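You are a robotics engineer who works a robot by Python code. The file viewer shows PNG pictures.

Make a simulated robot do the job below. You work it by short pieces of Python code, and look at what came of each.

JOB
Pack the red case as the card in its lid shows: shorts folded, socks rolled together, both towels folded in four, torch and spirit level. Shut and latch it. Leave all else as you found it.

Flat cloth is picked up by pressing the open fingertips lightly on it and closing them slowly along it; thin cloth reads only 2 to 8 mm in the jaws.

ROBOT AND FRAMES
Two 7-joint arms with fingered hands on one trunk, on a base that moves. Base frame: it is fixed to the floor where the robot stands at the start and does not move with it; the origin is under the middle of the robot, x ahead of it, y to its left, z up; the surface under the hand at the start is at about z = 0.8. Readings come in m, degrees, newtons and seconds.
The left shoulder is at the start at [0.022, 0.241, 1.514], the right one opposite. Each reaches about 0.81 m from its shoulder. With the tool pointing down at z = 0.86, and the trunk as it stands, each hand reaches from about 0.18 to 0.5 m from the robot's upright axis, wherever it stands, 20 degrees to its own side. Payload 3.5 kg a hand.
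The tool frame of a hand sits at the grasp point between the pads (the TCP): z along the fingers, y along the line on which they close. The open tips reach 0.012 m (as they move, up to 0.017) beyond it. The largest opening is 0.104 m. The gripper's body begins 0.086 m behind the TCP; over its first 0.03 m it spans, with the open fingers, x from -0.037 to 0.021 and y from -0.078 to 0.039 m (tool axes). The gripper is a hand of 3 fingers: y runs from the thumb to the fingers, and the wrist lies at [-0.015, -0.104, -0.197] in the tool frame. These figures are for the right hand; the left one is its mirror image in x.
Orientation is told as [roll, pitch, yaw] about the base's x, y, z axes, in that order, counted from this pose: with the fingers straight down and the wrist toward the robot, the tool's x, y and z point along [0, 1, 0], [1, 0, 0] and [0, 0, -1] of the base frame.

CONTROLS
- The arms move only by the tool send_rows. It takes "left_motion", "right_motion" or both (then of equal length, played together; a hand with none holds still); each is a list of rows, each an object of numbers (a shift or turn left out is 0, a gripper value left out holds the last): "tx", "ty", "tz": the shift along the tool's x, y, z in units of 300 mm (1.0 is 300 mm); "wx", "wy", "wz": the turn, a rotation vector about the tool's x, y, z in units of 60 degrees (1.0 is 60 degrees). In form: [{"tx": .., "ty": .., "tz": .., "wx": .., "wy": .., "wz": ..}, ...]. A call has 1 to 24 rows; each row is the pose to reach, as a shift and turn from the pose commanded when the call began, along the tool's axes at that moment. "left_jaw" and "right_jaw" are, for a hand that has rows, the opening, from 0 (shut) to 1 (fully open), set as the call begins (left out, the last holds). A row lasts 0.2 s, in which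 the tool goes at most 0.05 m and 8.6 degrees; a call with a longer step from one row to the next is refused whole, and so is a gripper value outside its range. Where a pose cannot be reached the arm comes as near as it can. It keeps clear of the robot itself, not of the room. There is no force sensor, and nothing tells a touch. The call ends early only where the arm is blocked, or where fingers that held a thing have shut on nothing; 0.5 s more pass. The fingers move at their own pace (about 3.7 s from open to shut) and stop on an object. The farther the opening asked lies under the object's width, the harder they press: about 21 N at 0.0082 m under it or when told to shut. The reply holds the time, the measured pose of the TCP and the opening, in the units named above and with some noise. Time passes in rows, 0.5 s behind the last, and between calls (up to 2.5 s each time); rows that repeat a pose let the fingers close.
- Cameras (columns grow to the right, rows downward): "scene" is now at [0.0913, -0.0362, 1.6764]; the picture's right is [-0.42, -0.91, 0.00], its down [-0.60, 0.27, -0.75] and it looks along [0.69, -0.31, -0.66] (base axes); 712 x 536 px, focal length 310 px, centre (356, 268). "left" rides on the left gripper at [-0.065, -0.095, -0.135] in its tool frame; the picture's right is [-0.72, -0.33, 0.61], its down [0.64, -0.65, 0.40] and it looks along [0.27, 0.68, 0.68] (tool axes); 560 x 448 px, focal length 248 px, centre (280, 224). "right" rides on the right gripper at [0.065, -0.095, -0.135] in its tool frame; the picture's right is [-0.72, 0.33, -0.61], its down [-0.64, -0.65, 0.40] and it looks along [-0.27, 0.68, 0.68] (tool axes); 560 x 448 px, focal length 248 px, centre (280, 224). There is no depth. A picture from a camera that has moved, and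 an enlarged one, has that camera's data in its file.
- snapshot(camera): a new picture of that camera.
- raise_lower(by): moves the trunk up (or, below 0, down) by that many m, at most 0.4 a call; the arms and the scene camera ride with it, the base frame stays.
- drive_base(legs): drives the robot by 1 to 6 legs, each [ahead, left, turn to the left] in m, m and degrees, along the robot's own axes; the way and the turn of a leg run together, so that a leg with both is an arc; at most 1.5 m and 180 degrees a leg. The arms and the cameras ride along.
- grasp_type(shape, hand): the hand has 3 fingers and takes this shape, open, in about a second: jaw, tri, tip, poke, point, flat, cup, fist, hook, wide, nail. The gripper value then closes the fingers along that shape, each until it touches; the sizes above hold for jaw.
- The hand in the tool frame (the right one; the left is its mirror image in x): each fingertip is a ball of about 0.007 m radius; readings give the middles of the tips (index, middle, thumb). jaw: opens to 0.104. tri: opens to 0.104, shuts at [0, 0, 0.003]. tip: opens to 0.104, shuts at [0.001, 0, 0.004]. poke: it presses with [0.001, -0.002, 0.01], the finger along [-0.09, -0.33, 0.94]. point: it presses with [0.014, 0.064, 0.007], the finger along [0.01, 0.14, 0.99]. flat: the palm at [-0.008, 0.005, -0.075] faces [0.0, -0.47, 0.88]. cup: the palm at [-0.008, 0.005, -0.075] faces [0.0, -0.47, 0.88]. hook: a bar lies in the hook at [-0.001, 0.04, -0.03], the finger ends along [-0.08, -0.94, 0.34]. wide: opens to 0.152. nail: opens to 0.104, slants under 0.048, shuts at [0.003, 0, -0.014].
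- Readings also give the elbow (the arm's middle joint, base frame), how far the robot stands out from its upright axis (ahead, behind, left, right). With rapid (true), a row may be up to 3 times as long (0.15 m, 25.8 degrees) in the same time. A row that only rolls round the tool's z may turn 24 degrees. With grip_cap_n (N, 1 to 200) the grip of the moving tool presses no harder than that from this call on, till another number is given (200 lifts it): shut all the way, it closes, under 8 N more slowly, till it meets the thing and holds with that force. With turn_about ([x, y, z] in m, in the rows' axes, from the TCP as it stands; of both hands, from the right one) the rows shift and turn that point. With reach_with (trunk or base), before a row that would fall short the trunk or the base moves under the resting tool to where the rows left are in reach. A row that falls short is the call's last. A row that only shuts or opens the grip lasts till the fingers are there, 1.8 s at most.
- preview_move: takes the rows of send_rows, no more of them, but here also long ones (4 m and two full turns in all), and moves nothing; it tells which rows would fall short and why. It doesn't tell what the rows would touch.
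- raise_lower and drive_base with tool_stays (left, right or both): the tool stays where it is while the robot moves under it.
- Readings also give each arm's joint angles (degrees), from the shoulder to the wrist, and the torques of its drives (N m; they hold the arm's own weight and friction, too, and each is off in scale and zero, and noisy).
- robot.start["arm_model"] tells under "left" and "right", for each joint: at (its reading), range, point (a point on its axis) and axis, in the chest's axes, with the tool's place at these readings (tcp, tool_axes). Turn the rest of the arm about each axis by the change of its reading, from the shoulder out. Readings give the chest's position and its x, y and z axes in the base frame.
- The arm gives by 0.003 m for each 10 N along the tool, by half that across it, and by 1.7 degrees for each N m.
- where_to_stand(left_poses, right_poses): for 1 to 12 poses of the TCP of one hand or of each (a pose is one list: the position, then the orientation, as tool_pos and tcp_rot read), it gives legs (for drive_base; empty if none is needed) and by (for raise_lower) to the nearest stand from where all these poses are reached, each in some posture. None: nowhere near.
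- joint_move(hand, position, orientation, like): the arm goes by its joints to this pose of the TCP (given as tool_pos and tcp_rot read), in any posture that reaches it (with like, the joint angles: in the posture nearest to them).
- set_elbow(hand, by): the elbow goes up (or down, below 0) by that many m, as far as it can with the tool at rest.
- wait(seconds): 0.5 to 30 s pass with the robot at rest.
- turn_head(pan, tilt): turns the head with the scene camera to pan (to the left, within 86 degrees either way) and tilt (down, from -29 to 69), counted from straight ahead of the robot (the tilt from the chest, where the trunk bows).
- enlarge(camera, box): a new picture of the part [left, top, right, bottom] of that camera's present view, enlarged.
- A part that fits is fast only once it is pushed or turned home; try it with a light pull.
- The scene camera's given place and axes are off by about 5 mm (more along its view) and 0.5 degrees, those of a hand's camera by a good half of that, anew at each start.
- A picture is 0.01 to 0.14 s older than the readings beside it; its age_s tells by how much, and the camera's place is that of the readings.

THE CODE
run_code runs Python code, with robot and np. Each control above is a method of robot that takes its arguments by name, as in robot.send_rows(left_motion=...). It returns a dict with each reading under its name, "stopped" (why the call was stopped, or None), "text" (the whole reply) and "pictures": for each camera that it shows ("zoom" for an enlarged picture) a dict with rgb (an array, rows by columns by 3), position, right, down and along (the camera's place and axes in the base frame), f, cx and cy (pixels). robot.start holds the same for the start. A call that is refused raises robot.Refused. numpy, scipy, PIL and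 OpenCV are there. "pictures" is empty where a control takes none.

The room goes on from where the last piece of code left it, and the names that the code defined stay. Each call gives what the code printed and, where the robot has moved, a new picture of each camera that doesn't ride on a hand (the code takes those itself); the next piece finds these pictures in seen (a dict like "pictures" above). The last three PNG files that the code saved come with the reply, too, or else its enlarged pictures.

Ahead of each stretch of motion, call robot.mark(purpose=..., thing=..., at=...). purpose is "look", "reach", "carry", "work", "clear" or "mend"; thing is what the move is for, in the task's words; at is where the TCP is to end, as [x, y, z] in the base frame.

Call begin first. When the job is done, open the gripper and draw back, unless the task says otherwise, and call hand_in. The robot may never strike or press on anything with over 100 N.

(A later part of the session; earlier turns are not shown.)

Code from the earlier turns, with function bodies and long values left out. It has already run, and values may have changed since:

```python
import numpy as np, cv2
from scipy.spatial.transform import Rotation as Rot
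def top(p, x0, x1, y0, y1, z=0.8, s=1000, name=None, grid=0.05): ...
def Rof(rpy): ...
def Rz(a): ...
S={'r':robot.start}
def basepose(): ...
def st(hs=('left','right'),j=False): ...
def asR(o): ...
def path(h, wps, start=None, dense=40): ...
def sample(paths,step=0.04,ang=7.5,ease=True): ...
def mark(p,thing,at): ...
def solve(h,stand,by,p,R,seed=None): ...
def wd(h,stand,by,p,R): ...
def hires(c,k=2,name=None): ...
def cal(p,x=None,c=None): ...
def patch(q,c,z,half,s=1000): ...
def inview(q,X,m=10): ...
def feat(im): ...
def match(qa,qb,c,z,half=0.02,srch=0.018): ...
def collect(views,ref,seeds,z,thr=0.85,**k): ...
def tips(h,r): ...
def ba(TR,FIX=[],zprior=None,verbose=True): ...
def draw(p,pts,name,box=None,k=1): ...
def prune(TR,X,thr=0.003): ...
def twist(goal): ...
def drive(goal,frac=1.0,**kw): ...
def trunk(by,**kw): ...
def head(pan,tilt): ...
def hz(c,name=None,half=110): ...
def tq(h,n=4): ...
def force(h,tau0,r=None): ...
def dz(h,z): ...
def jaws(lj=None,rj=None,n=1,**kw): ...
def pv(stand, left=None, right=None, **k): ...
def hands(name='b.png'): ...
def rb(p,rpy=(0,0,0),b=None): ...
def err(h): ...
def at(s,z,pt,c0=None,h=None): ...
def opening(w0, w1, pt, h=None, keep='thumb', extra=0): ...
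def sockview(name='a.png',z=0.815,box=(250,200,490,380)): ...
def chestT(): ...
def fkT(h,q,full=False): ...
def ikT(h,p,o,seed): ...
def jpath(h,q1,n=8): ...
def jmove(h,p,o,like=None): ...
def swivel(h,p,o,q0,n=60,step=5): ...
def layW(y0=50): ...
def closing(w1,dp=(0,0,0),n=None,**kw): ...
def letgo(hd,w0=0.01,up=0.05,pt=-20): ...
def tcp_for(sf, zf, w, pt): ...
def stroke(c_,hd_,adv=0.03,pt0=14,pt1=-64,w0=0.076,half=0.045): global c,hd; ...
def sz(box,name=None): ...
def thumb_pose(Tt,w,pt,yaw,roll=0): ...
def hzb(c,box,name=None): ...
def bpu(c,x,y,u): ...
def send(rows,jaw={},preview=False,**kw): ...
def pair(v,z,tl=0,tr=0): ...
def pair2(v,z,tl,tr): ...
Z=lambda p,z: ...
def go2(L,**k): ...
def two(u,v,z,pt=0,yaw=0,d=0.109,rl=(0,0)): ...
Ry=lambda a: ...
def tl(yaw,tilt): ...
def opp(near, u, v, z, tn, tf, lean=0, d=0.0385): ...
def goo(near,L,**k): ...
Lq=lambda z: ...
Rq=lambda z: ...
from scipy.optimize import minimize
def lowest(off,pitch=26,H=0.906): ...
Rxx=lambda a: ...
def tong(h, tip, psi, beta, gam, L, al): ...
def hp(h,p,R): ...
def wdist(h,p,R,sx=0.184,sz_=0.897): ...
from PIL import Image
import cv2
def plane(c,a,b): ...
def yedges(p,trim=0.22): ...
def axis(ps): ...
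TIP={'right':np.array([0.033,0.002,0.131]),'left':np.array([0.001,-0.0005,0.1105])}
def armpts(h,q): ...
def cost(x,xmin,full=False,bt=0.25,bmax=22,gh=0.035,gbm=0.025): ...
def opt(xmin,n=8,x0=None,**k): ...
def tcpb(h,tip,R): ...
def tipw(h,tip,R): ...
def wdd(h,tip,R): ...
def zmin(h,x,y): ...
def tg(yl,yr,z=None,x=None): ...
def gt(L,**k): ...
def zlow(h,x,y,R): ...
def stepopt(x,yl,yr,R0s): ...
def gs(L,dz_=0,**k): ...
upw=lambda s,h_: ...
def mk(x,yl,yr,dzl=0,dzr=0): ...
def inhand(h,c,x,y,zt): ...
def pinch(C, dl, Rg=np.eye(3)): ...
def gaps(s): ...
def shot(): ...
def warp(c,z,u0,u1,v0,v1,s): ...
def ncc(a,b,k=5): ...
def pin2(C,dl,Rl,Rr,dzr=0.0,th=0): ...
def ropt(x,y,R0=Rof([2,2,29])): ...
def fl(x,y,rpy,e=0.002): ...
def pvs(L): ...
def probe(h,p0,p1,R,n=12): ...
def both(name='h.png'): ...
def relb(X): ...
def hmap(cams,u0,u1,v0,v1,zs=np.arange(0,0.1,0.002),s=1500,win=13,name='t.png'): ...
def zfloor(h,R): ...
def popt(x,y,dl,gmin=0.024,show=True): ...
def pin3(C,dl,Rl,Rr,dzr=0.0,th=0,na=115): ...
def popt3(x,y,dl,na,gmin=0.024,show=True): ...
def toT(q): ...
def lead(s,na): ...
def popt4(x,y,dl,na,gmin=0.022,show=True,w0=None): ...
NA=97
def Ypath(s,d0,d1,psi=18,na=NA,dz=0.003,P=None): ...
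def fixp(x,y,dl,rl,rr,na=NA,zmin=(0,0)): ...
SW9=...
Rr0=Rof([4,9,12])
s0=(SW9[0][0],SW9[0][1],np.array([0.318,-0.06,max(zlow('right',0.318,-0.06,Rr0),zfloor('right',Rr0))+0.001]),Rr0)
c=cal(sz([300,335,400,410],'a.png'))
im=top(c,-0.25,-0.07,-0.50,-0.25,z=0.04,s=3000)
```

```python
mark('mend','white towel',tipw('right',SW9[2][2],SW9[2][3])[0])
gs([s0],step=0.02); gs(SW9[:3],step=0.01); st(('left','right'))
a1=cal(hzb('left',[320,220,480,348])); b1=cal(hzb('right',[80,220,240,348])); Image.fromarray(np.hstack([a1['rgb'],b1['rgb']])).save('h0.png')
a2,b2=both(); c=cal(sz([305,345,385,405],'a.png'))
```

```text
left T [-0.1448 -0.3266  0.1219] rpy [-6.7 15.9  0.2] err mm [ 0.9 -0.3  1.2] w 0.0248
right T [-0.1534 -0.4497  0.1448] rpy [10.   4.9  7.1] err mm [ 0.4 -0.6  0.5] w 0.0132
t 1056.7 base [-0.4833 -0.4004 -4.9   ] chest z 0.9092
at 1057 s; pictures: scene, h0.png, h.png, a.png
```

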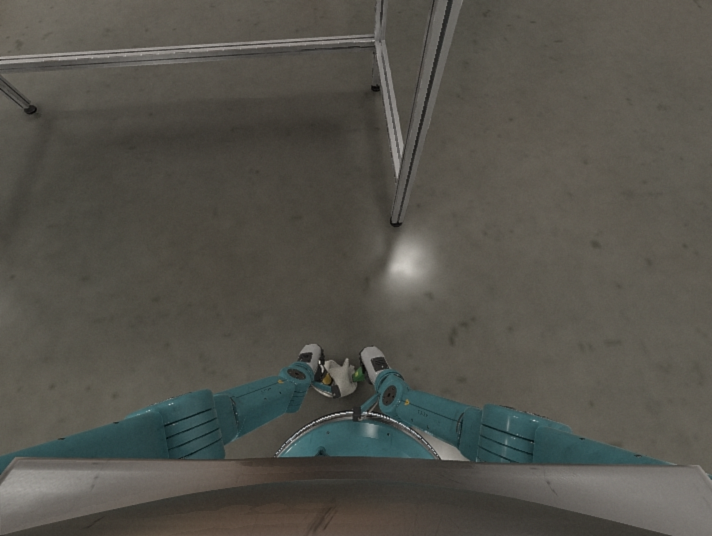

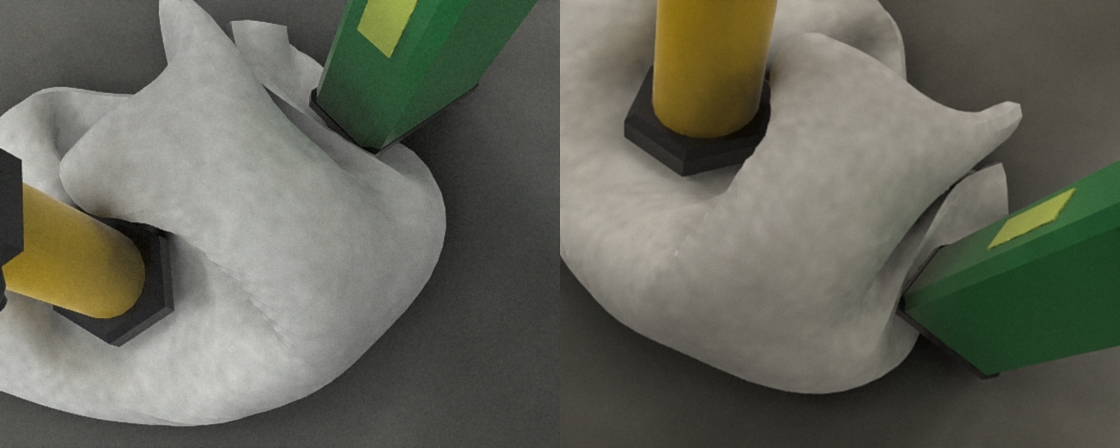

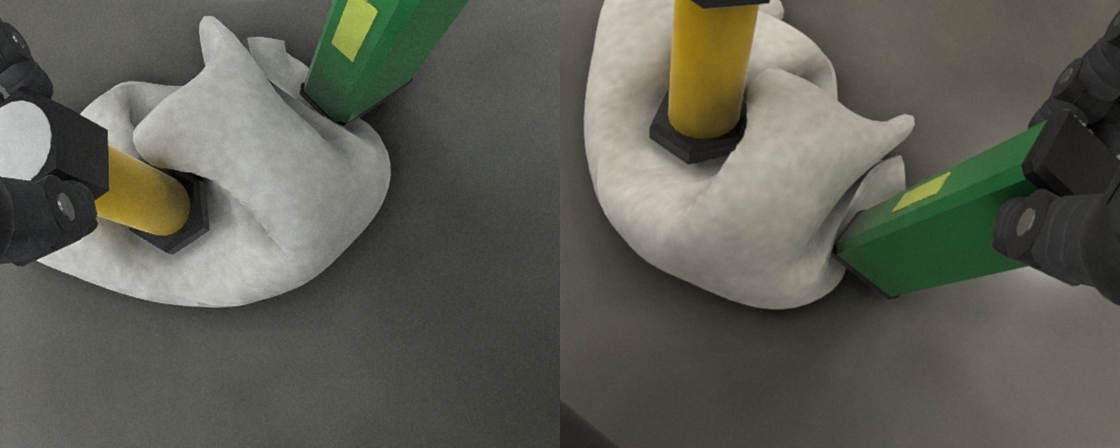

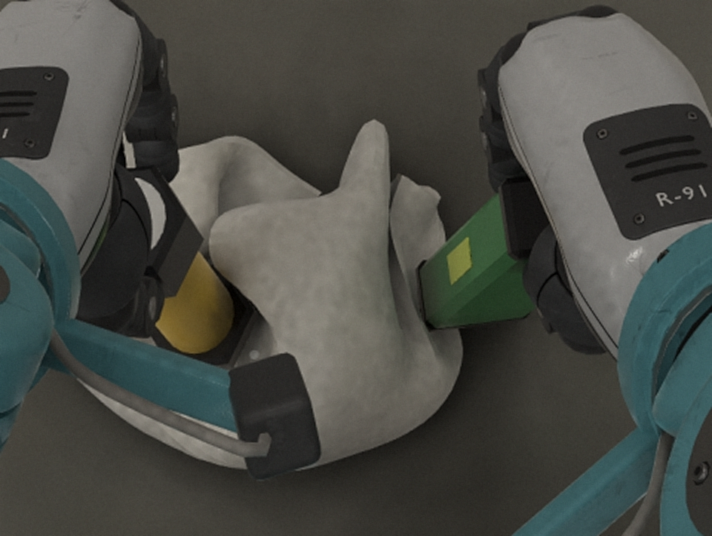

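```python
s=SW9[3]; sA=(s[0]+[0,0.002,0.008],s[1],s[2]+[0,-0.002,0.004],s[3])
gs([sA],step=0.005); st(('left','right'))
a1=cal(hzb('left',[320,220,480,348])); b1=cal(hzb('right',[80,220,240,348])); Image.fromarray(np.hstack([a1['rgb'],b1['rgb']])).save('h0.png')
a2,b2=both(); c=cal(sz([305,345,385,405],'a.png'))
```

```text
left T [-0.1436 -0.3284  0.1296] rpy [-7.7 17.1  0.3] err mm [0.2 0.1 0. ] w 0.0248
right T [-0.1531 -0.4467  0.1496] rpy [10.3  4.8  7.2] err mm [ 1.  -0.5 -0. ] w 0.0132
t 1057.5 base [-0.4833 -0.4004 -4.9   ] chest z 0.9091
at 1058 s; pictures: scene, h0.png, h.png, a.png
```

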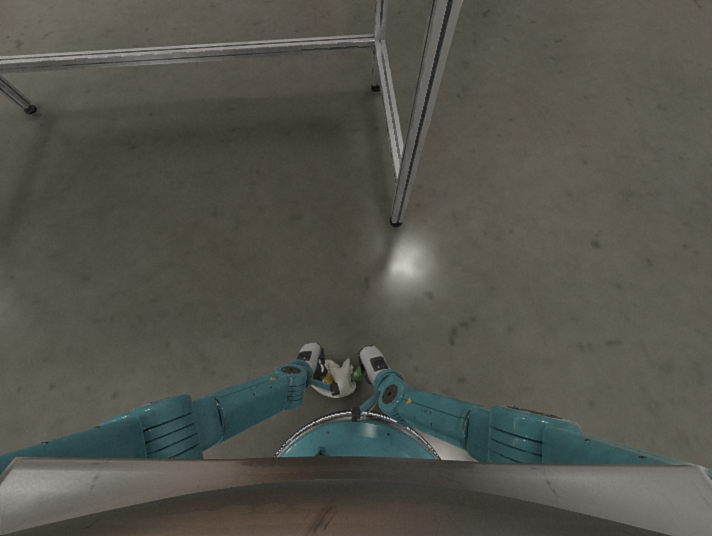

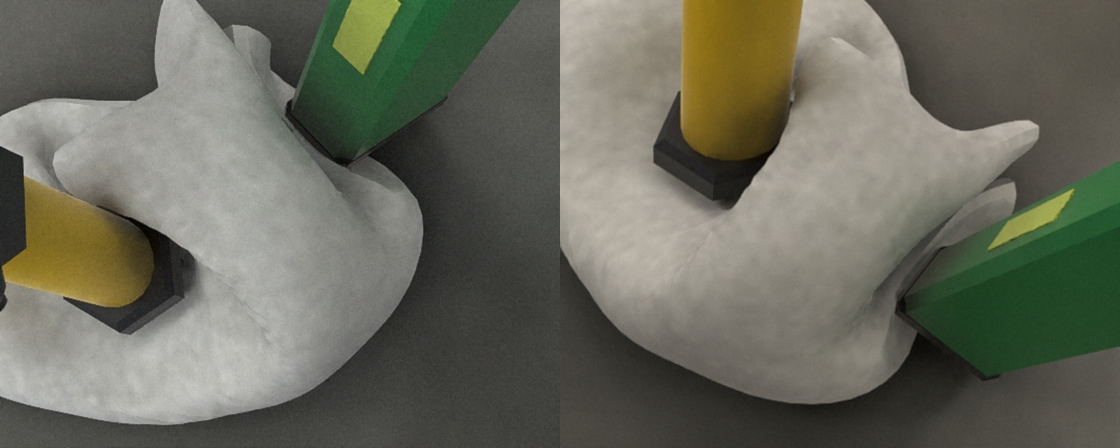

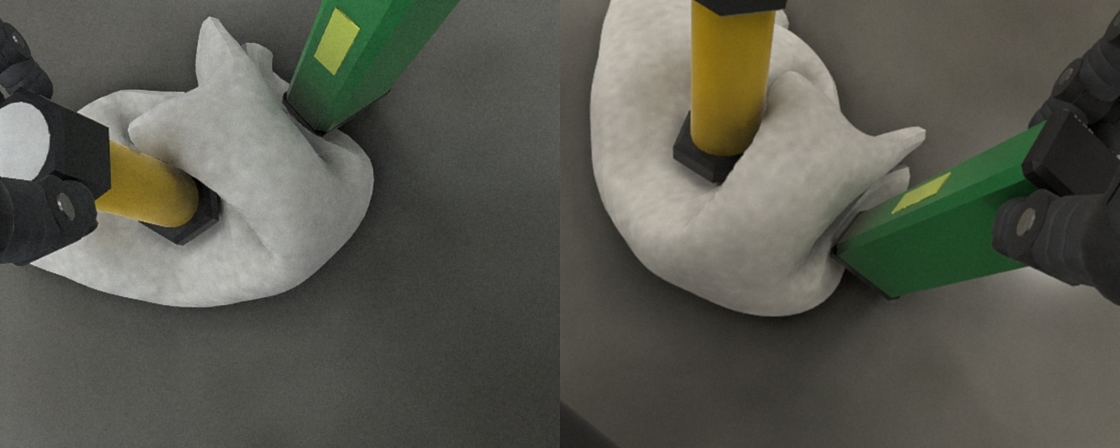

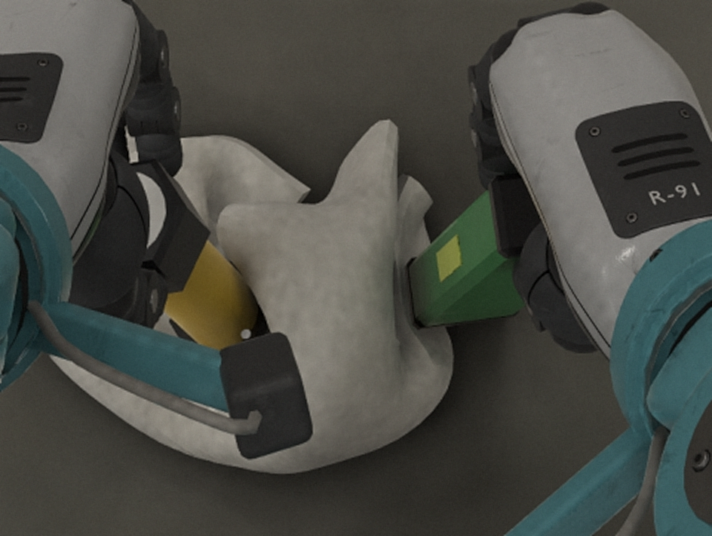

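```python
s=SW9[4]; sB=(s[0]+[0,0,0.005],s[1],s[2]+[0,0,0.001],s[3]); sC=upw((s[0]+[0,-0.001,0.004],s[1],s[2]+[0,0.001,0.001],s[3]),0.025)
gs([sB,sC],step=0.008); st(('left','right'))
a1=cal(hzb('left',[320,220,480,348])); b1=cal(hzb('right',[80,220,240,348])); Image.fromarray(np.hstack([a1['rgb'],b1['rgb']])).save('h0.png')
a2,b2=both(); c=cal(sz([305,345,385,405],'a.png'))
```

```text
left T [-0.1434 -0.3364  0.1524] rpy [-8.  17.5  0.1] err mm [-0.4  0.1  0.7] w 0.0246
right T [-0.1561 -0.4395  0.1731] rpy [11.2  4.2  7.2] err mm [-0.   0.1 -0.2] w 0.0132
t 1059.4 base [-0.4833 -0.4004 -4.9   ] chest z 0.9092
at 1060 s; pictures: scene, h0.png, h.png, a.png
```

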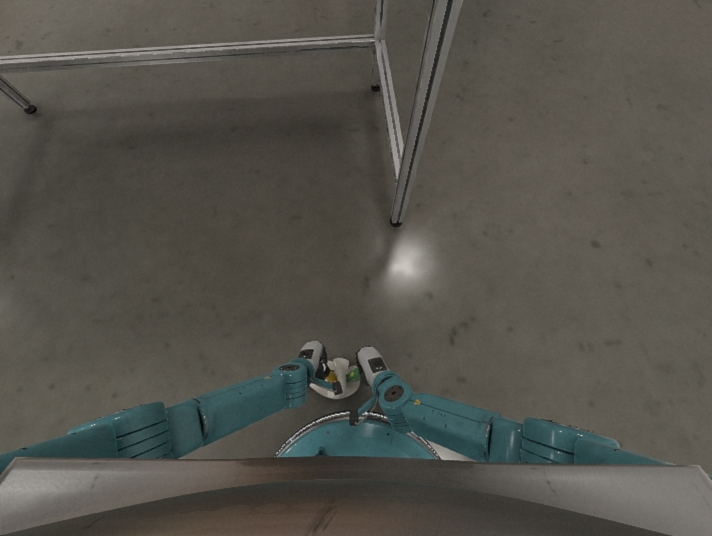

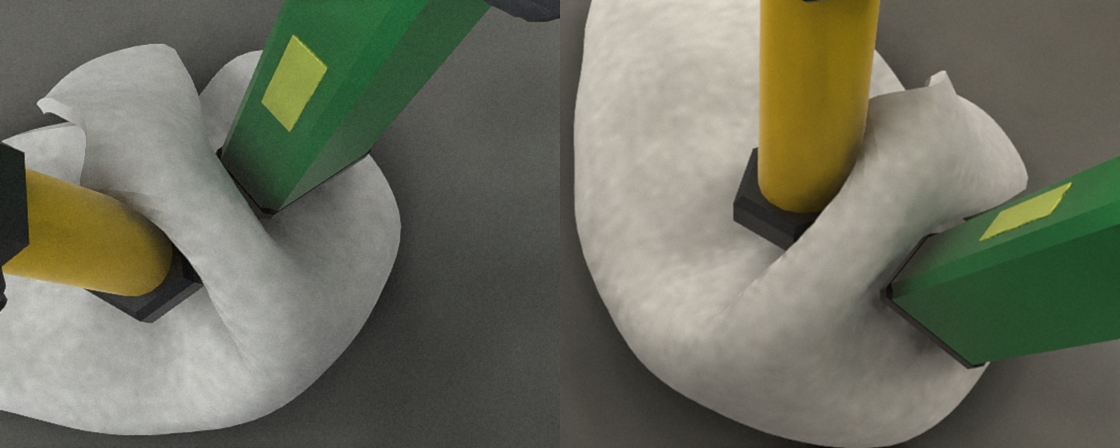

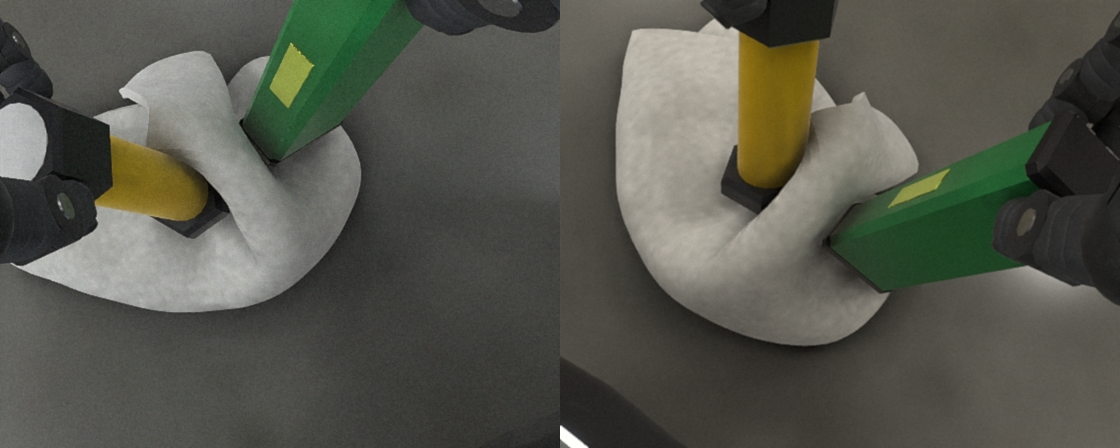

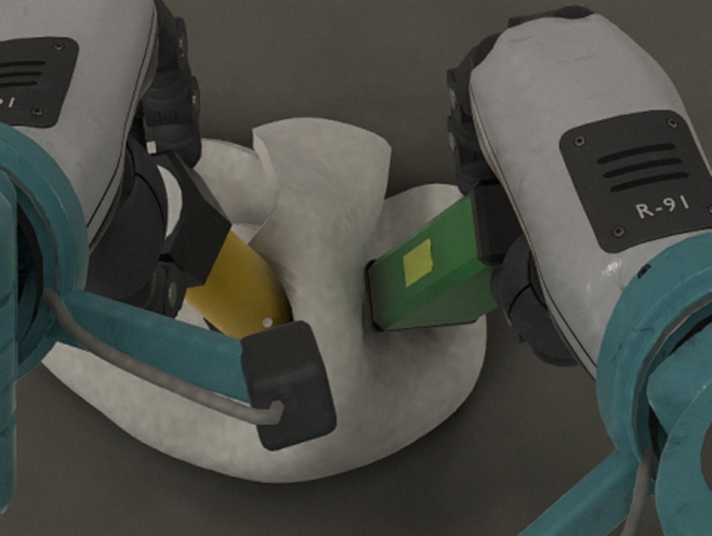

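```python
def carry(s,P,na=NA):
    n_=np.array([np.cos(np.radians(na)),np.sin(np.radians(na)),0]); C0=(np.array(s[0])+np.array(s[2]))/2; out=[]
    for C,th,D,ro in P:
        G=Ry(-th); C=np.array(C,float) if C is not None else C0
        Rl=Rot.from_rotvec([np.radians(-ro),0,0]).as_matrix()@s[1]; Rr=Rot.from_rotvec([np.radians(ro),0,0]).as_matrix()@s[3]
        out.append((C+G@(s[0]-C0-n_*D/2),G@Rl,C+G@(s[2]-C0+n_*D/2),G@Rr))
    return out
C0=(sC[0]+sC[2])/2; print(C0)
SQ=carry(sC,[(C0+[0,0,0.003],0,0.014,0.7)])
Y=carry(sC,[((0.34,0.04,0.12),4,0.016,0.8),((0.52,0.035,0.335),35,0.018,1),((0.66,0.035,0.46),64,0.019,1.2),((0.71,0.035,0.70),68,0.020,1.3),((0.72,0.035,0.90),68,0.021,1.4),((0.775,0.033,0.985),68,0.022,1.5),((0.94,0.03,0.975),68,0.022,1.5),((0.945,0.03,0.90),66,0.022,1.5)])
print([round(gaps(s)[0],3) for s in SQ+Y],[toT(s[0]).round(3) for s in Y[-3:]])
t=gs(SQ+Y,preview=True); print(t)
if t.startswith('every'):
    mark('mend','white towel',tipw('right',Y[-1][2],Y[-1][3])[0])
    W=SQ+Y; paths={'left':path('left',[tipw('left',s[0],s[1]) for s in Y],start=tipw('left',SQ[0][0],SQ[0][1])),'right':path('right',[tipw('right',s[2],s[3]) for s in Y],start=tipw('right',SQ[0][2],SQ[0][3]))}
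    rows=sample(paths,0.062,11,True)
    rows={'left':[tipw('left',SQ[0][0],SQ[0][1])]*2+rows['left'],'right':[tipw('right',SQ[0][2],SQ[0][3])]*2+rows['right']}
    print(len(rows['left']))
    if len(rows['left'])<=24:
        t0=S['r']['t']; ok=send(rows,rapid=True); print(ok,S['r']['t']-t0); st(('left','right'),j=True)
        a2,b2=both(); hands('h0.png')
```

```text
[0.31   0.0395 0.0476]
[np.float64(0.016), np.float64(0.016), np.float64(0.016), np.float64(0.017), np.float64(0.017), np.float64(0.017), np.float64(0.017), np.float64(0.017), np.float64(0.017)] [array([ 0.29 , -0.425,  0.984]), array([ 0.454, -0.442,  0.974]), array([ 0.459, -0.443,  0.899])]
every row is in reach
24
True 5.899999999999864
left T [ 0.3802 -0.4004  0.966 ] rpy [-15.6 -48.4   1.4] err mm [-0.6 -1.2  1.2] w 0.0246
   q [105.4, 11.4, -44.4, 76.6, 7.0, -57.9, 52.1] tq [15.25, -0.42, 4.15, 2.91, -0.56, 1.03, 0.11] elbow [ 0.0197 -0.1613  0.855 ]
right T [ 0.3505 -0.4848  0.9679] rpy [ -9.8 -60.5  19.4] err mm [-0.3  0.1  0.6] w 0.013
   q [100.0, 9.8, -46.5, 82.3, -1.2, -45.6, 42.9] tq [19.73, -1.09, 6.5, 4.61, -0.34, 0.63, 0.1] elbow [-0.0329 -0.7111  0.826 ]
t 1065.3 base [-0.4833 -0.4004 -4.9   ] chest z 0.9094
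at 1065 s; pictures: scene, h.png, h0.png
```

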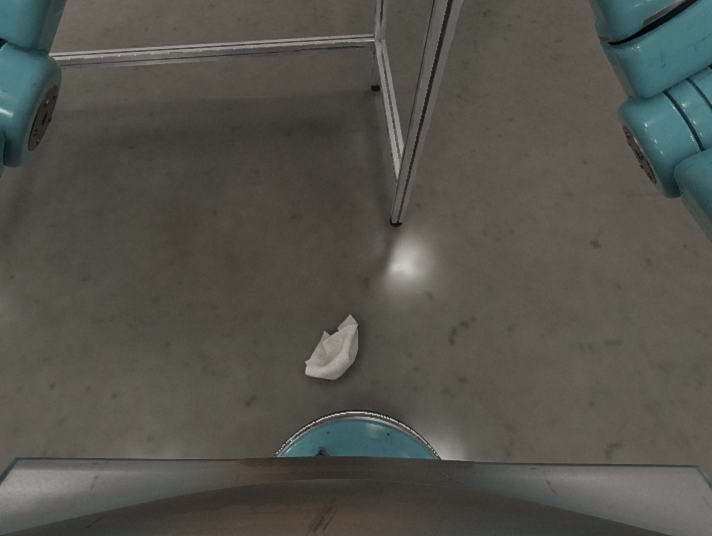

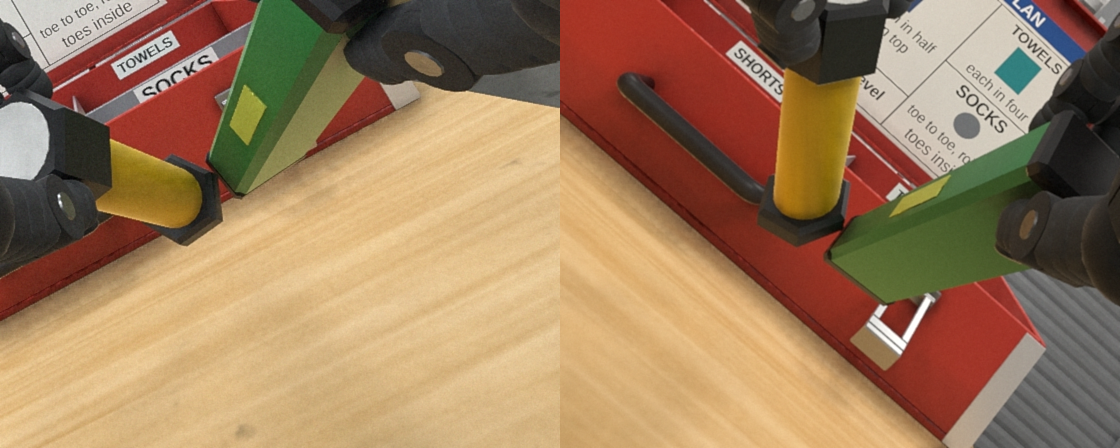

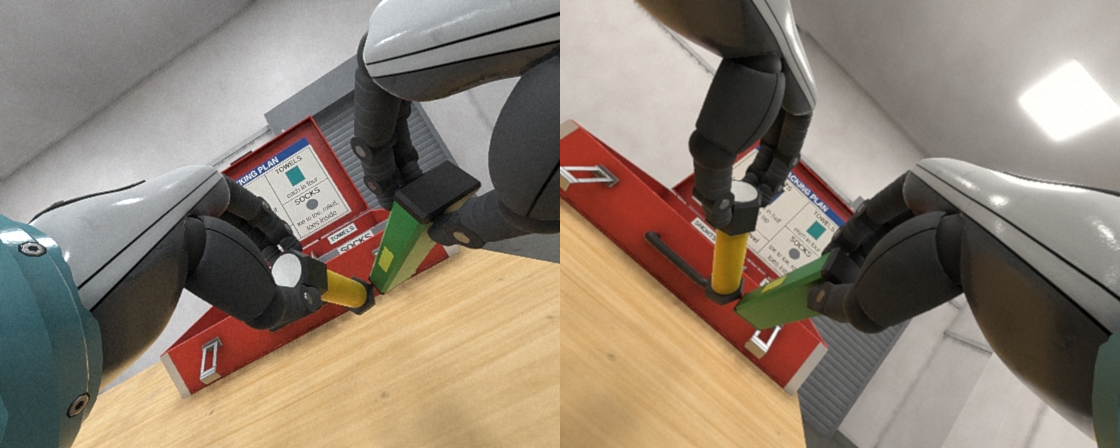

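```python
def tq(n=12):
    A=[]
    for k in range(n):
        r=robot.snapshot(camera='left')
        if 'left_joint torques' in r: A.append(r['left_joint torques']+r['right_joint torques'])
    return (np.mean(A,0).round(3),np.std(A,0).round(3),r.get('t')) if A else list(r.keys())
T1=tq(); print(T1); q1={h:S['r'][h+'_joint angles'] for h in ('left','right')}
sO=carry(sC,[((0.945,0.03,0.90),66,-0.005,1.5)])
mark('mend','torch and spirit level',tipw('right',sO[0][2],sO[0][3])[0])
gs(sO,step=0.01); st(('left','right'),j=True)
T2=tq(); print(T2)
a2,b2=both()
```

```text
['stopped', 'text', 'taken', 'pictures']
left T [ 0.3812 -0.3873  0.9637] rpy [-15.6 -48.4   1.4] err mm [-0.1 -1.6  0.4] w 0.0246
   q [104.6, 13.3, -43.7, 78.0, 8.2, -57.6, 51.2] tq [15.89, -0.28, 4.49, 3.1, -0.57, 0.9, 0.06] elbow [ 0.0188 -0.1509  0.851 ]
right T [ 0.3495 -0.4993  0.9691] rpy [ -9.4 -59.8  19.5] err mm [-0.8 -1.   0.3] w 0.013
   q [100.3, 12.2, -46.1, 83.5, 2.3, -45.4, 41.4] tq [20.07, -0.48, 6.89, 4.24, -0.31, 0.58, 0.03] elbow [-0.0344 -0.7232  0.828 ]
t 1066.7 base [-0.4833 -0.4004 -4.9   ] chest z 0.9094
['stopped', 'text', 'taken', 'pictures']
at 1067 s; pictures: scene, h.png
```

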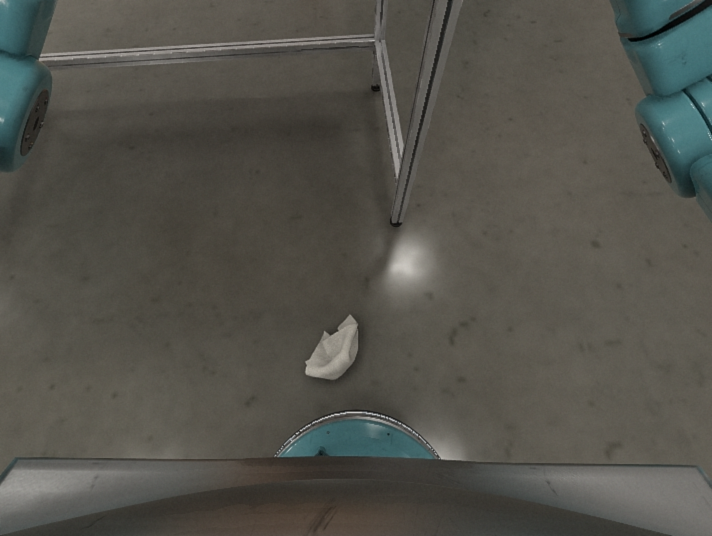

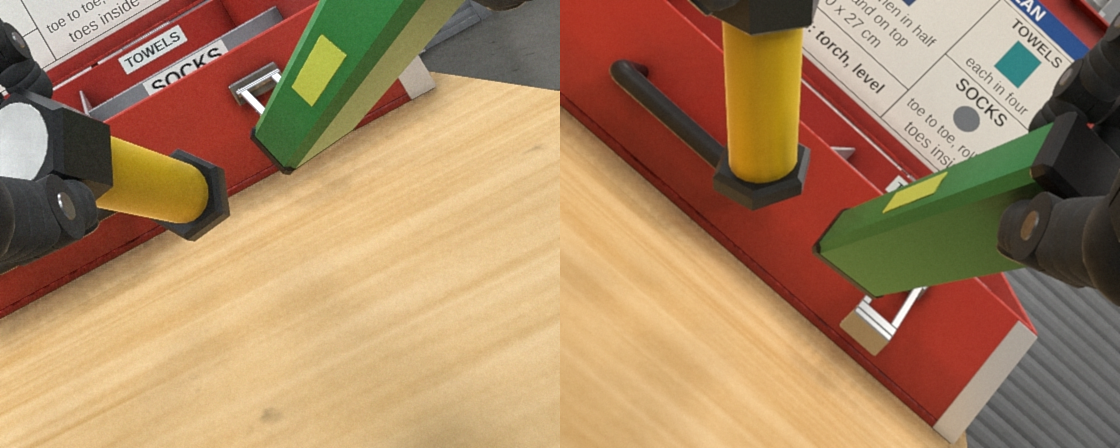

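```python
print('level',inhand('right',b2,299,252,0.131).round(4),' torch',inhand('left',a2,191,196,0.105).round(4))
TIP['right']=np.array([0.006,-0.003,0.132]); TIP['left']=np.array([-0.0085,0.0,0.110]); ER=np.array([0.995,0,-0.095]); AL=np.array([-0.08,0,0.997])
def sci(C,dl,Rl,Rr,psi,dzr=0.0,off=0.0):
    n_=np.array([np.cos(np.radians(psi)),np.sin(np.radians(psi)),0]); m_=np.array([-n_[1],n_[0],0]); C=np.array(C,float)
    return (C-n_*(0.016-dl/2)+m_*off/2,Rl,C+n_*(0.0105-dl/2)+[0,0,dzr]-m_*off/2,Rr)
def lead2(s,psi):
    n_=np.array([np.cos(np.radians(psi)),np.sin(np.radians(psi)),0]); a=s[1]@AL
    e=n_-a*(a@n_); e/=np.linalg.norm(e)
    return s[0][2]+0.016*e[2], s[2][2]-0.0105*s[3][2,1]
def sopt(x,y,dl,psi,gmin=0.02,show=True):
    def ev(w,full=False):
        Rl=Rz(psi)@Rof([-12+w[0],10+w[1],0]); Rr=Rz(psi)@Rof([14+w[2],5+w[3],0])
        s=sci((x,y,0),dl,Rl,Rr,psi)
        zl=max(zlow('left',s[0][0],s[0][1],Rl),zfloor('left',Rl)); zr=max(zlow('right',s[2][0],s[2][1],Rr),zfloor('right',Rr))
        s=sci((x,y,zl),dl,Rl,Rr,psi,zr-zl); g,gb=gaps(s); hl,hr=lead2(s,psi)
        if full: return s,hl,hr,g,gb,w
        return hl+hr+0.5*abs(hl-hr)+300*max(0,gmin-g)**2+300*max(0,0.025-gb)**2+2e-6*w@w
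    r=minimize(ev,np.zeros(4),method='Nelder-Mead',options={'maxiter':2500,'xatol':0.05,'fatol':1e-6,'initial_simplex':np.vstack([np.zeros(4),5*np.eye(4)])})
    s,hl,hr,g,gb,w=ev(r.x,True)
    if show: print(psi,(x,y),dl,'lead',round(hl,4),round(hr,4),s[0].round(3),s[2].round(3),np.round(w+[-12,10,14,5]),round(g,3),round(gb,3),'axes',(s[1]@AL).round(2),(s[3]@np.array([0.095,0,0.995])).round(2))
    return s
for psi in (15,0,-15,-30,-45):
    for x,y in ((0.32,0.04),(0.335,0.04)): sopt(x,y,0.0,psi)
```

```text
level [ 0.0064 -0.0034  0.131 ]  torch [-0.0105 -0.0004  0.105 ]
15 (0.32, 0.04) 0.0 lead 0.0231 0.0309 [0.305 0.036 0.028] [0.33  0.043 0.031] [-14.  22.  13.   2.] 0.02 0.035 axes [-0.26 -0.4  -0.88] [-0.11  0.3  -0.95]
15 (0.335, 0.04) 0.0 lead 0.0255 0.0333 [0.32  0.036 0.031] [0.345 0.043 0.033] [-15.  21.  12.   1.] 0.02 0.039 axes [-0.24 -0.4  -0.88] [-0.09  0.29 -0.95]
0 (0.32, 0.04) 0.0 lead 0.0279 0.0319 [0.304 0.04  0.03 ] [0.33 0.04 0.03] [-18.   9.  18.  10.] 0.02 0.025 axes [-0.15 -0.39 -0.91] [-0.16  0.39 -0.9 ]
0 (0.335, 0.04) 0.0 lead 0.0291 0.0344 [0.319 0.04  0.031] [0.346 0.04  0.033] [-16.   7.  17.  10.] 0.02 0.025 axes [-0.12 -0.35 -0.93] [-0.16  0.38 -0.91]
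-15 (0.32, 0.04) 0.0 lead 0.0233 0.0311 [0.305 0.044 0.026] [0.33  0.037 0.028] [-12.  10.  17.  15.] 0.02 0.025 axes [-0.24 -0.24 -0.94] [-0.13  0.43 -0.89]
-15 (0.335, 0.04) 0.0 lead 0.0239 0.0334 [0.32  0.044 0.026] [0.345 0.037 0.031] [-9.  9. 17. 14.] 0.02 0.025 axes [-0.21 -0.2  -0.96] [-0.11  0.43 -0.9 ]
-30 (0.32, 0.04) 0.0 lead 0.0233 0.0307 [0.306 0.048 0.027] [0.329 0.035 0.027] [-7. 12. 17. 18.] 0.023 0.025 axes [-0.28 -0.07 -0.96] [-0.06  0.47 -0.88]
-30 (0.335, 0.04) 0.0 lead 0.0245 0.0331 [0.321 0.048 0.027] [0.344 0.035 0.03 ] [-5. 10. 17. 17.] 0.024 0.025 axes [-0.24 -0.06 -0.97] [-0.04  0.47 -0.88]
-45 (0.32, 0.04) 0.0 lead 0.0256 0.0306 [0.309 0.051 0.029] [0.327 0.033 0.027] [-6. 11. 15. 23.] 0.027 0.025 axes [-0.26  0.01 -0.97] [-0.    0.51 -0.86]
-45 (0.335, 0.04) 0.0 lead 0.0264 0.033 [0.324 0.051 0.029] [0.342 0.033 0.029] [-4. 10. 16. 22.] 0.027 0.025 axes [-0.22  0.01 -0.98] [ 0.01  0.51 -0.86]
at 1067 s; pictures: none, as the robot has not moved
```

```python
PSI=-15
sS=sopt(0.322,0.03,0.0,PSI); RlS,RrS=sS[1],sS[3]; DZ=sS[2][2]-sS[0][2]; print(DZ)
def scg(C,dl,th,dzr=-0.002,yaw=0,off=0.0):
    s=sci((0,0,0),dl,RlS,RrS,PSI,dzr,off); G=Ry(-th)@Rz(yaw); C=np.array(C,float)
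    return (C+G@s[0],G@s[1],C+G@s[2],G@s[3])
Ct=(0.92,0.03,0.89)
for th,yw in ((66,0),(66,15),(58,15)):
    L=[scg(Ct,-0.03,th,yaw=yw,off=0.05),scg(Ct,-0.02,th,yaw=yw),scg(Ct,0.0,th,yaw=yw),scg(Ct,0.02,th,yaw=yw)]
    print(th,yw,[round(gaps(s)[0],3) for s in L],gs(L,preview=True)[:300])
    PY=[((0.35,0.035,0.12),4,0.2),((0.52,0.035,0.335),35,0.7),((0.66,0.035,0.46),th-2,1),((0.71,0.035,0.70),th,1),((0.72,0.035,0.90),th,1),((0.775,0.033,0.985),th,1),((0.94,0.03,0.975),th,1)]
    print('   back down',gs(L[:2]+[scg(C,0,t_,yaw=yw*f) for C,t_,f in PY[::-1]]+[sS],preview=True)[:300])
```

```text
-15 (0.322, 0.03) 0.0 lead 0.0256 0.0283 [0.307 0.034 0.028] [0.332 0.027 0.026] [-13.  10.  17.  15.] 0.02 0.025 axes [-0.23 -0.24 -0.94] [-0.13  0.42 -0.9 ]
-0.0023933629867559647
66 0 [np.float64(0.069), np.float64(0.038), np.float64(0.02), np.float64(0.003)] every row is in reach
   back down every row is in reach
66 15 [np.float64(0.069), np.float64(0.038), np.float64(0.02), np.float64(0.003)] every row is in reach
   back down every row is in reach
58 15 [np.float64(0.069), np.float64(0.038), np.float64(0.02), np.float64(0.003)] every row is in reach
   back down every row is in reach
at 1067 s; pictures: scene
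```

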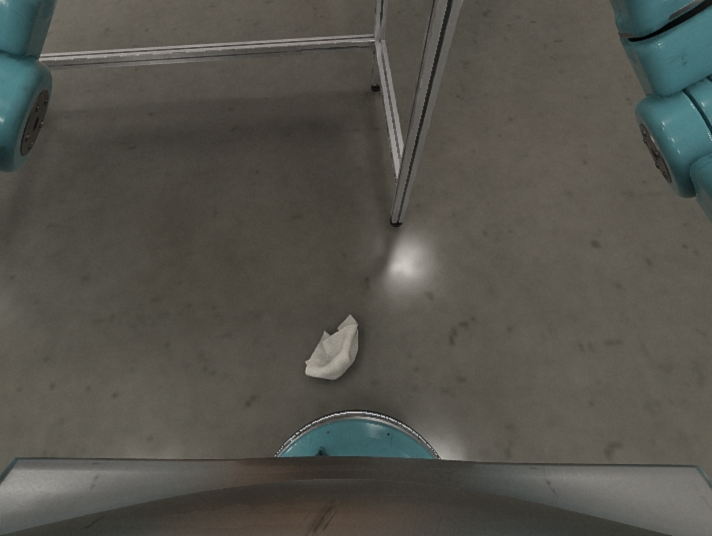

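```python
def which(s):
    a,ra=hp('left',tcpb('left',s[0],s[1]),s[1]); b_,rb_=hp('right',tcpb('right',s[2],s[3]),s[3])
    D=np.linalg.norm(a[:,None]-b_[None],axis=2)-ra[:,None]-rb_[None]; i,j=np.unravel_index(D.argmin(),D.shape); return i,j,round(D.min(),3),(a[i]-b_[j]).round(3)
print(which(sci((0,0,0),0.02,RlS,RrS,PSI)))
def sopt2(x,y,psi,gmin=0.018,w0=(0,0,0,0),dls=(-0.02,0.0,0.02)):
    def ev(w,full=False):
        Rl=Rz(psi)@Rof([-12+w[0],10+w[1],0]); Rr=Rz(psi)@Rof([14+w[2],5+w[3],0])
        s=sci((x,y,0),0.0,Rl,Rr,psi)
        zl=max(zlow('left',s[0][0],s[0][1],Rl),zfloor('left',Rl)); zr=max(zlow('right',s[2][0],s[2][1],Rr),zfloor('right',Rr))
        gg=[gaps(sci((x,y,zl),d,Rl,Rr,psi,zr-zl)) for d in dls]; g=min(a[0] for a in gg); gb=gg[1][1]
        s=sci((x,y,zl),0.0,Rl,Rr,psi,zr-zl); hl,hr=lead2(s,psi)
        if full: return s,hl,hr,g,gb,w
        return hl+hr+0.5*abs(hl-hr)+300*max(0,gmin-g)**2+300*max(0,0.025-gb)**2+2e-6*w@w
    r=minimize(ev,np.array(w0,float),method='Nelder-Mead',options={'maxiter':2500,'xatol':0.05,'fatol':1e-6,'initial_simplex':np.vstack([np.array(w0,float),np.array(w0)+5*np.eye(4)])})
    s,hl,hr,g,gb,w=ev(r.x,True)
    print(psi,(x,y),'lead',round(hl,4),round(hr,4),s[0].round(3),s[2].round(3),np.round(w+[-12,10,14,5]),round(g,3),round(gb,3),'axes',(s[1]@AL).round(2),(s[3]@np.array([0.095,0,0.995])).round(2),which(s)[:2])
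    return s
for psi in (20,10,0,-15,-30):
    for w0 in ((0,12,0,-3),(0,-3,0,12)): sopt2(0.322,0.03,psi,w0=w0)
```

```text
(np.int64(12), np.int64(12), np.float64(0.004), array([-0.032,  0.027, -0.023]))
20 (0.322, 0.03) lead 0.0266 0.0281 [0.307 0.025 0.032] [0.332 0.034 0.028] [-15.  24.  11.  -0.] 0.018 0.03 axes [-0.24 -0.45 -0.86] [-0.1   0.26 -0.96] (np.int64(12), np.int64(10))
20 (0.322, 0.03) lead 0.027 0.0505 [0.307 0.025 0.03 ] [0.332 0.034 0.047] [-11.  12.  13.  18.] 0.017 0.024 axes [-0.09 -0.32 -0.94] [-0.38  0.2  -0.9 ] (np.int64(11), np.int64(12))
10 (0.322, 0.03) lead 0.0292 0.0292 [0.306 0.027 0.035] [0.332 0.032 0.029] [-13.  24.  12.   0.] 0.018 0.031 axes [-0.33 -0.37 -0.87] [-0.06  0.3  -0.95] (np.int64(12), np.int64(10))
10 (0.322, 0.03) lead 0.0304 0.0304 [0.306 0.027 0.034] [0.332 0.032 0.029] [-21.  15.  18.   5.] 0.018 0.039 axes [-0.15 -0.46 -0.87] [-0.15  0.37 -0.91] (np.int64(12), np.int64(12))
0 (0.322, 0.03) lead 0.0307 0.0307 [0.306 0.03  0.035] [0.332 0.03  0.029] [-19.  19.  20.  10.] 0.018 0.054 axes [-0.3  -0.4  -0.87] [-0.15  0.43 -0.89] (np.int64(12), np.int64(12))
0 (0.322, 0.03) lead 0.0297 0.03 [0.306 0.03  0.033] [0.332 0.03  0.028] [-19.  13.  19.   8.] 0.018 0.039 axes [-0.21 -0.4  -0.89] [-0.13  0.42 -0.9 ] (np.int64(12), np.int64(12))
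-15 (0.322, 0.03) lead 0.0463 0.0379 [0.307 0.034 0.052] [0.332 0.027 0.038] [-15.  26.  10.   2.] 0.016 0.023 axes [-0.49 -0.21 -0.85] [ 0.04  0.27 -0.96] (np.int64(12), np.int64(10))
-15 (0.322, 0.03) lead 0.0286 0.0286 [0.307 0.034 0.031] [0.332 0.027 0.026] [-15.   8.  18.  15.] 0.018 0.025 axes [-0.22 -0.29 -0.93] [-0.13  0.44 -0.89] (np.int64(12), np.int64(12))
-30 (0.322, 0.03) lead 0.0581 0.0479 [0.308 0.038 0.064] [0.331 0.025 0.047] [-15.  26.  10.   3.] 0.016 0.023 axes [-0.53 -0.07 -0.85] [ 0.1   0.26 -0.96] (np.int64(12), np.int64(10))
-30 (0.322, 0.03) lead 0.0261 0.0279 [0.308 0.038 0.029] [0.331 0.025 0.025] [-9. 10. 16. 19.] 0.018 0.025 axes [-0.26 -0.12 -0.96] [-0.07  0.47 -0.88] (np.int64(10), np.int64(12))
at 1067 s; pictures: none, as the robot has not moved
```

```python
c=cal(sz([285,305,385,390],'a.png')); top(c,-0.22,0.06,-0.50,-0.22,z=0.03,s=2400,name='t.png')
PSI=20; sS=sopt2(0.322,0.03,PSI,w0=(0,12,0,-3)); RlS,RrS=sS[1],sS[3]
th=62
L=[scg(Ct,-0.03,th,off=0.05),scg(Ct,-0.015,th),scg(Ct,0.0,th),scg(Ct,0.01,th),scg(Ct,0.02,th)]
print([round(gaps(s)[0],3) for s in L],gs(L,preview=True)[:300])
PY=[((0.35,0.035,0.12),4),((0.52,0.035,0.335),35),((0.66,0.035,0.46),th-2),((0.71,0.035,0.70),th),((0.72,0.035,0.90),th),((0.775,0.033,0.985),th),((0.94,0.03,0.975),th)]
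print('   back down',gs(L[:2]+[scg(C,0,t_) for C,t_ in PY[::-1]]+[sS],preview=True)[:400])
```

```text
20 (0.322, 0.03) lead 0.0266 0.0281 [0.307 0.025 0.032] [0.332 0.034 0.028] [-15.  24.  11.  -0.] 0.018 0.03 axes [-0.24 -0.45 -0.86] [-0.1   0.26 -0.96] (np.int64(12), np.int64(10))
[np.float64(0.03), np.float64(0.018), np.float64(0.023), np.float64(0.027), np.float64(0.027)] every row is in reach
   back down every row is in reach
at 1067 s; pictures: scene, a.png, t.png
```

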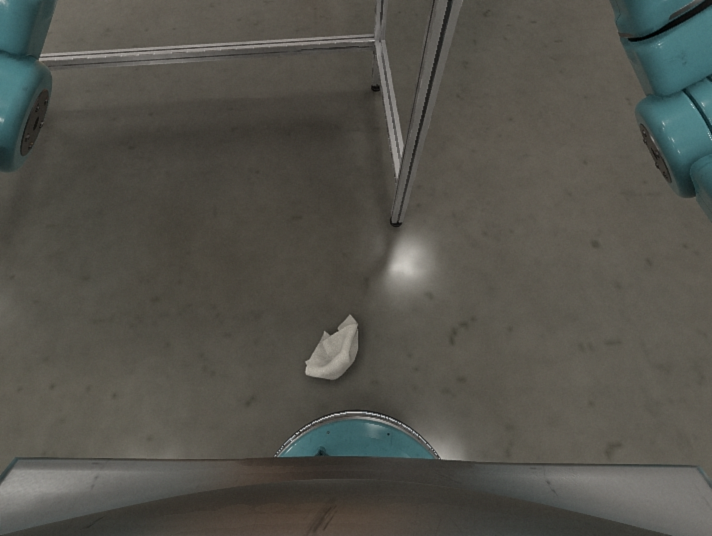

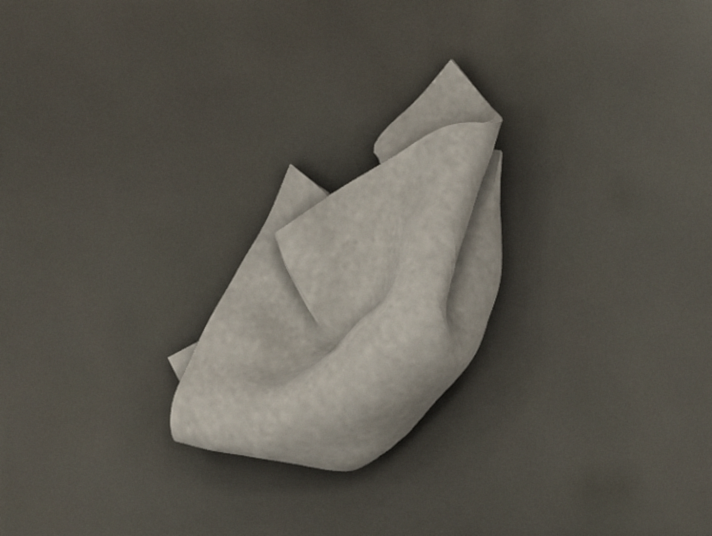

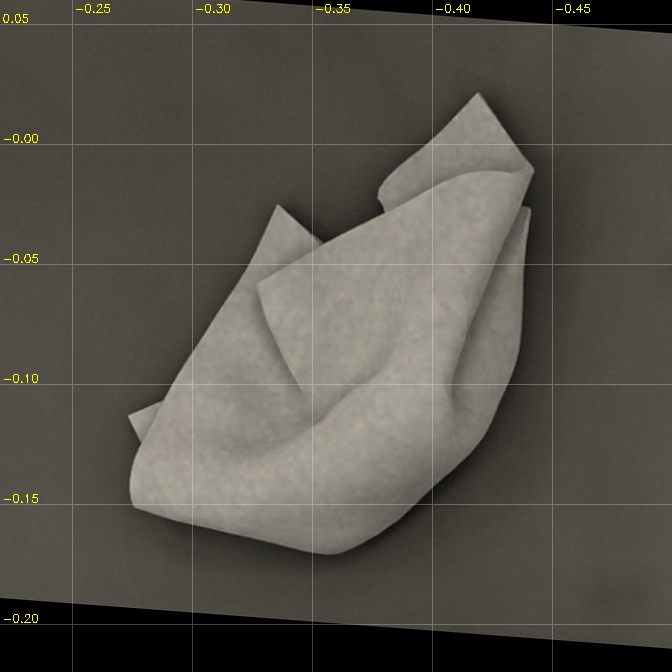

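```python
mark('mend','torch and spirit level',tipw('right',L[-1][2],L[-1][3])[0])
IM=[]
def rec():
    r=S['r']; print([r[h+'_joint torques'] for h in ('left','right')],r['left_width'],r['right_width'])
    a=cal(hzb('left',[300,220,460,348])); b_=cal(hzb('right',[80,220,240,348])); IM.append(np.vstack([a['rgb'],b_['rgb']])); return a,b_
gs(L[:2],step=0.025); a0,b0=rec()
gs([L[3]],step=0.008); a1,b1=rec()
gs([L[4]],step=0.008); a2,b2=rec()
Image.fromarray(np.hstack(IM)).save('h.png')
```

```text
[[15.5, -0.3, 4.21, 3.45, -0.43, 0.88, 0.02], [19.91, -1.52, 7.17, 3.72, -0.5, 0.56, 0.08]] 0.0246 0.013
[[16.94, 0.48, 4.51, 3.73, -0.74, 1.34, 0.1], [18.23, -1.33, 6.42, 2.86, -0.26, 0.42, 0.07]] 0.0246 0.0132
[[17.08, -0.17, 4.66, 3.98, -0.89, 1.37, 0.12], [17.68, -0.41, 6.51, 3.52, -0.17, 0.28, 0.08]] 0.025 0.013
at 1070 s; pictures: scene, h.png
```

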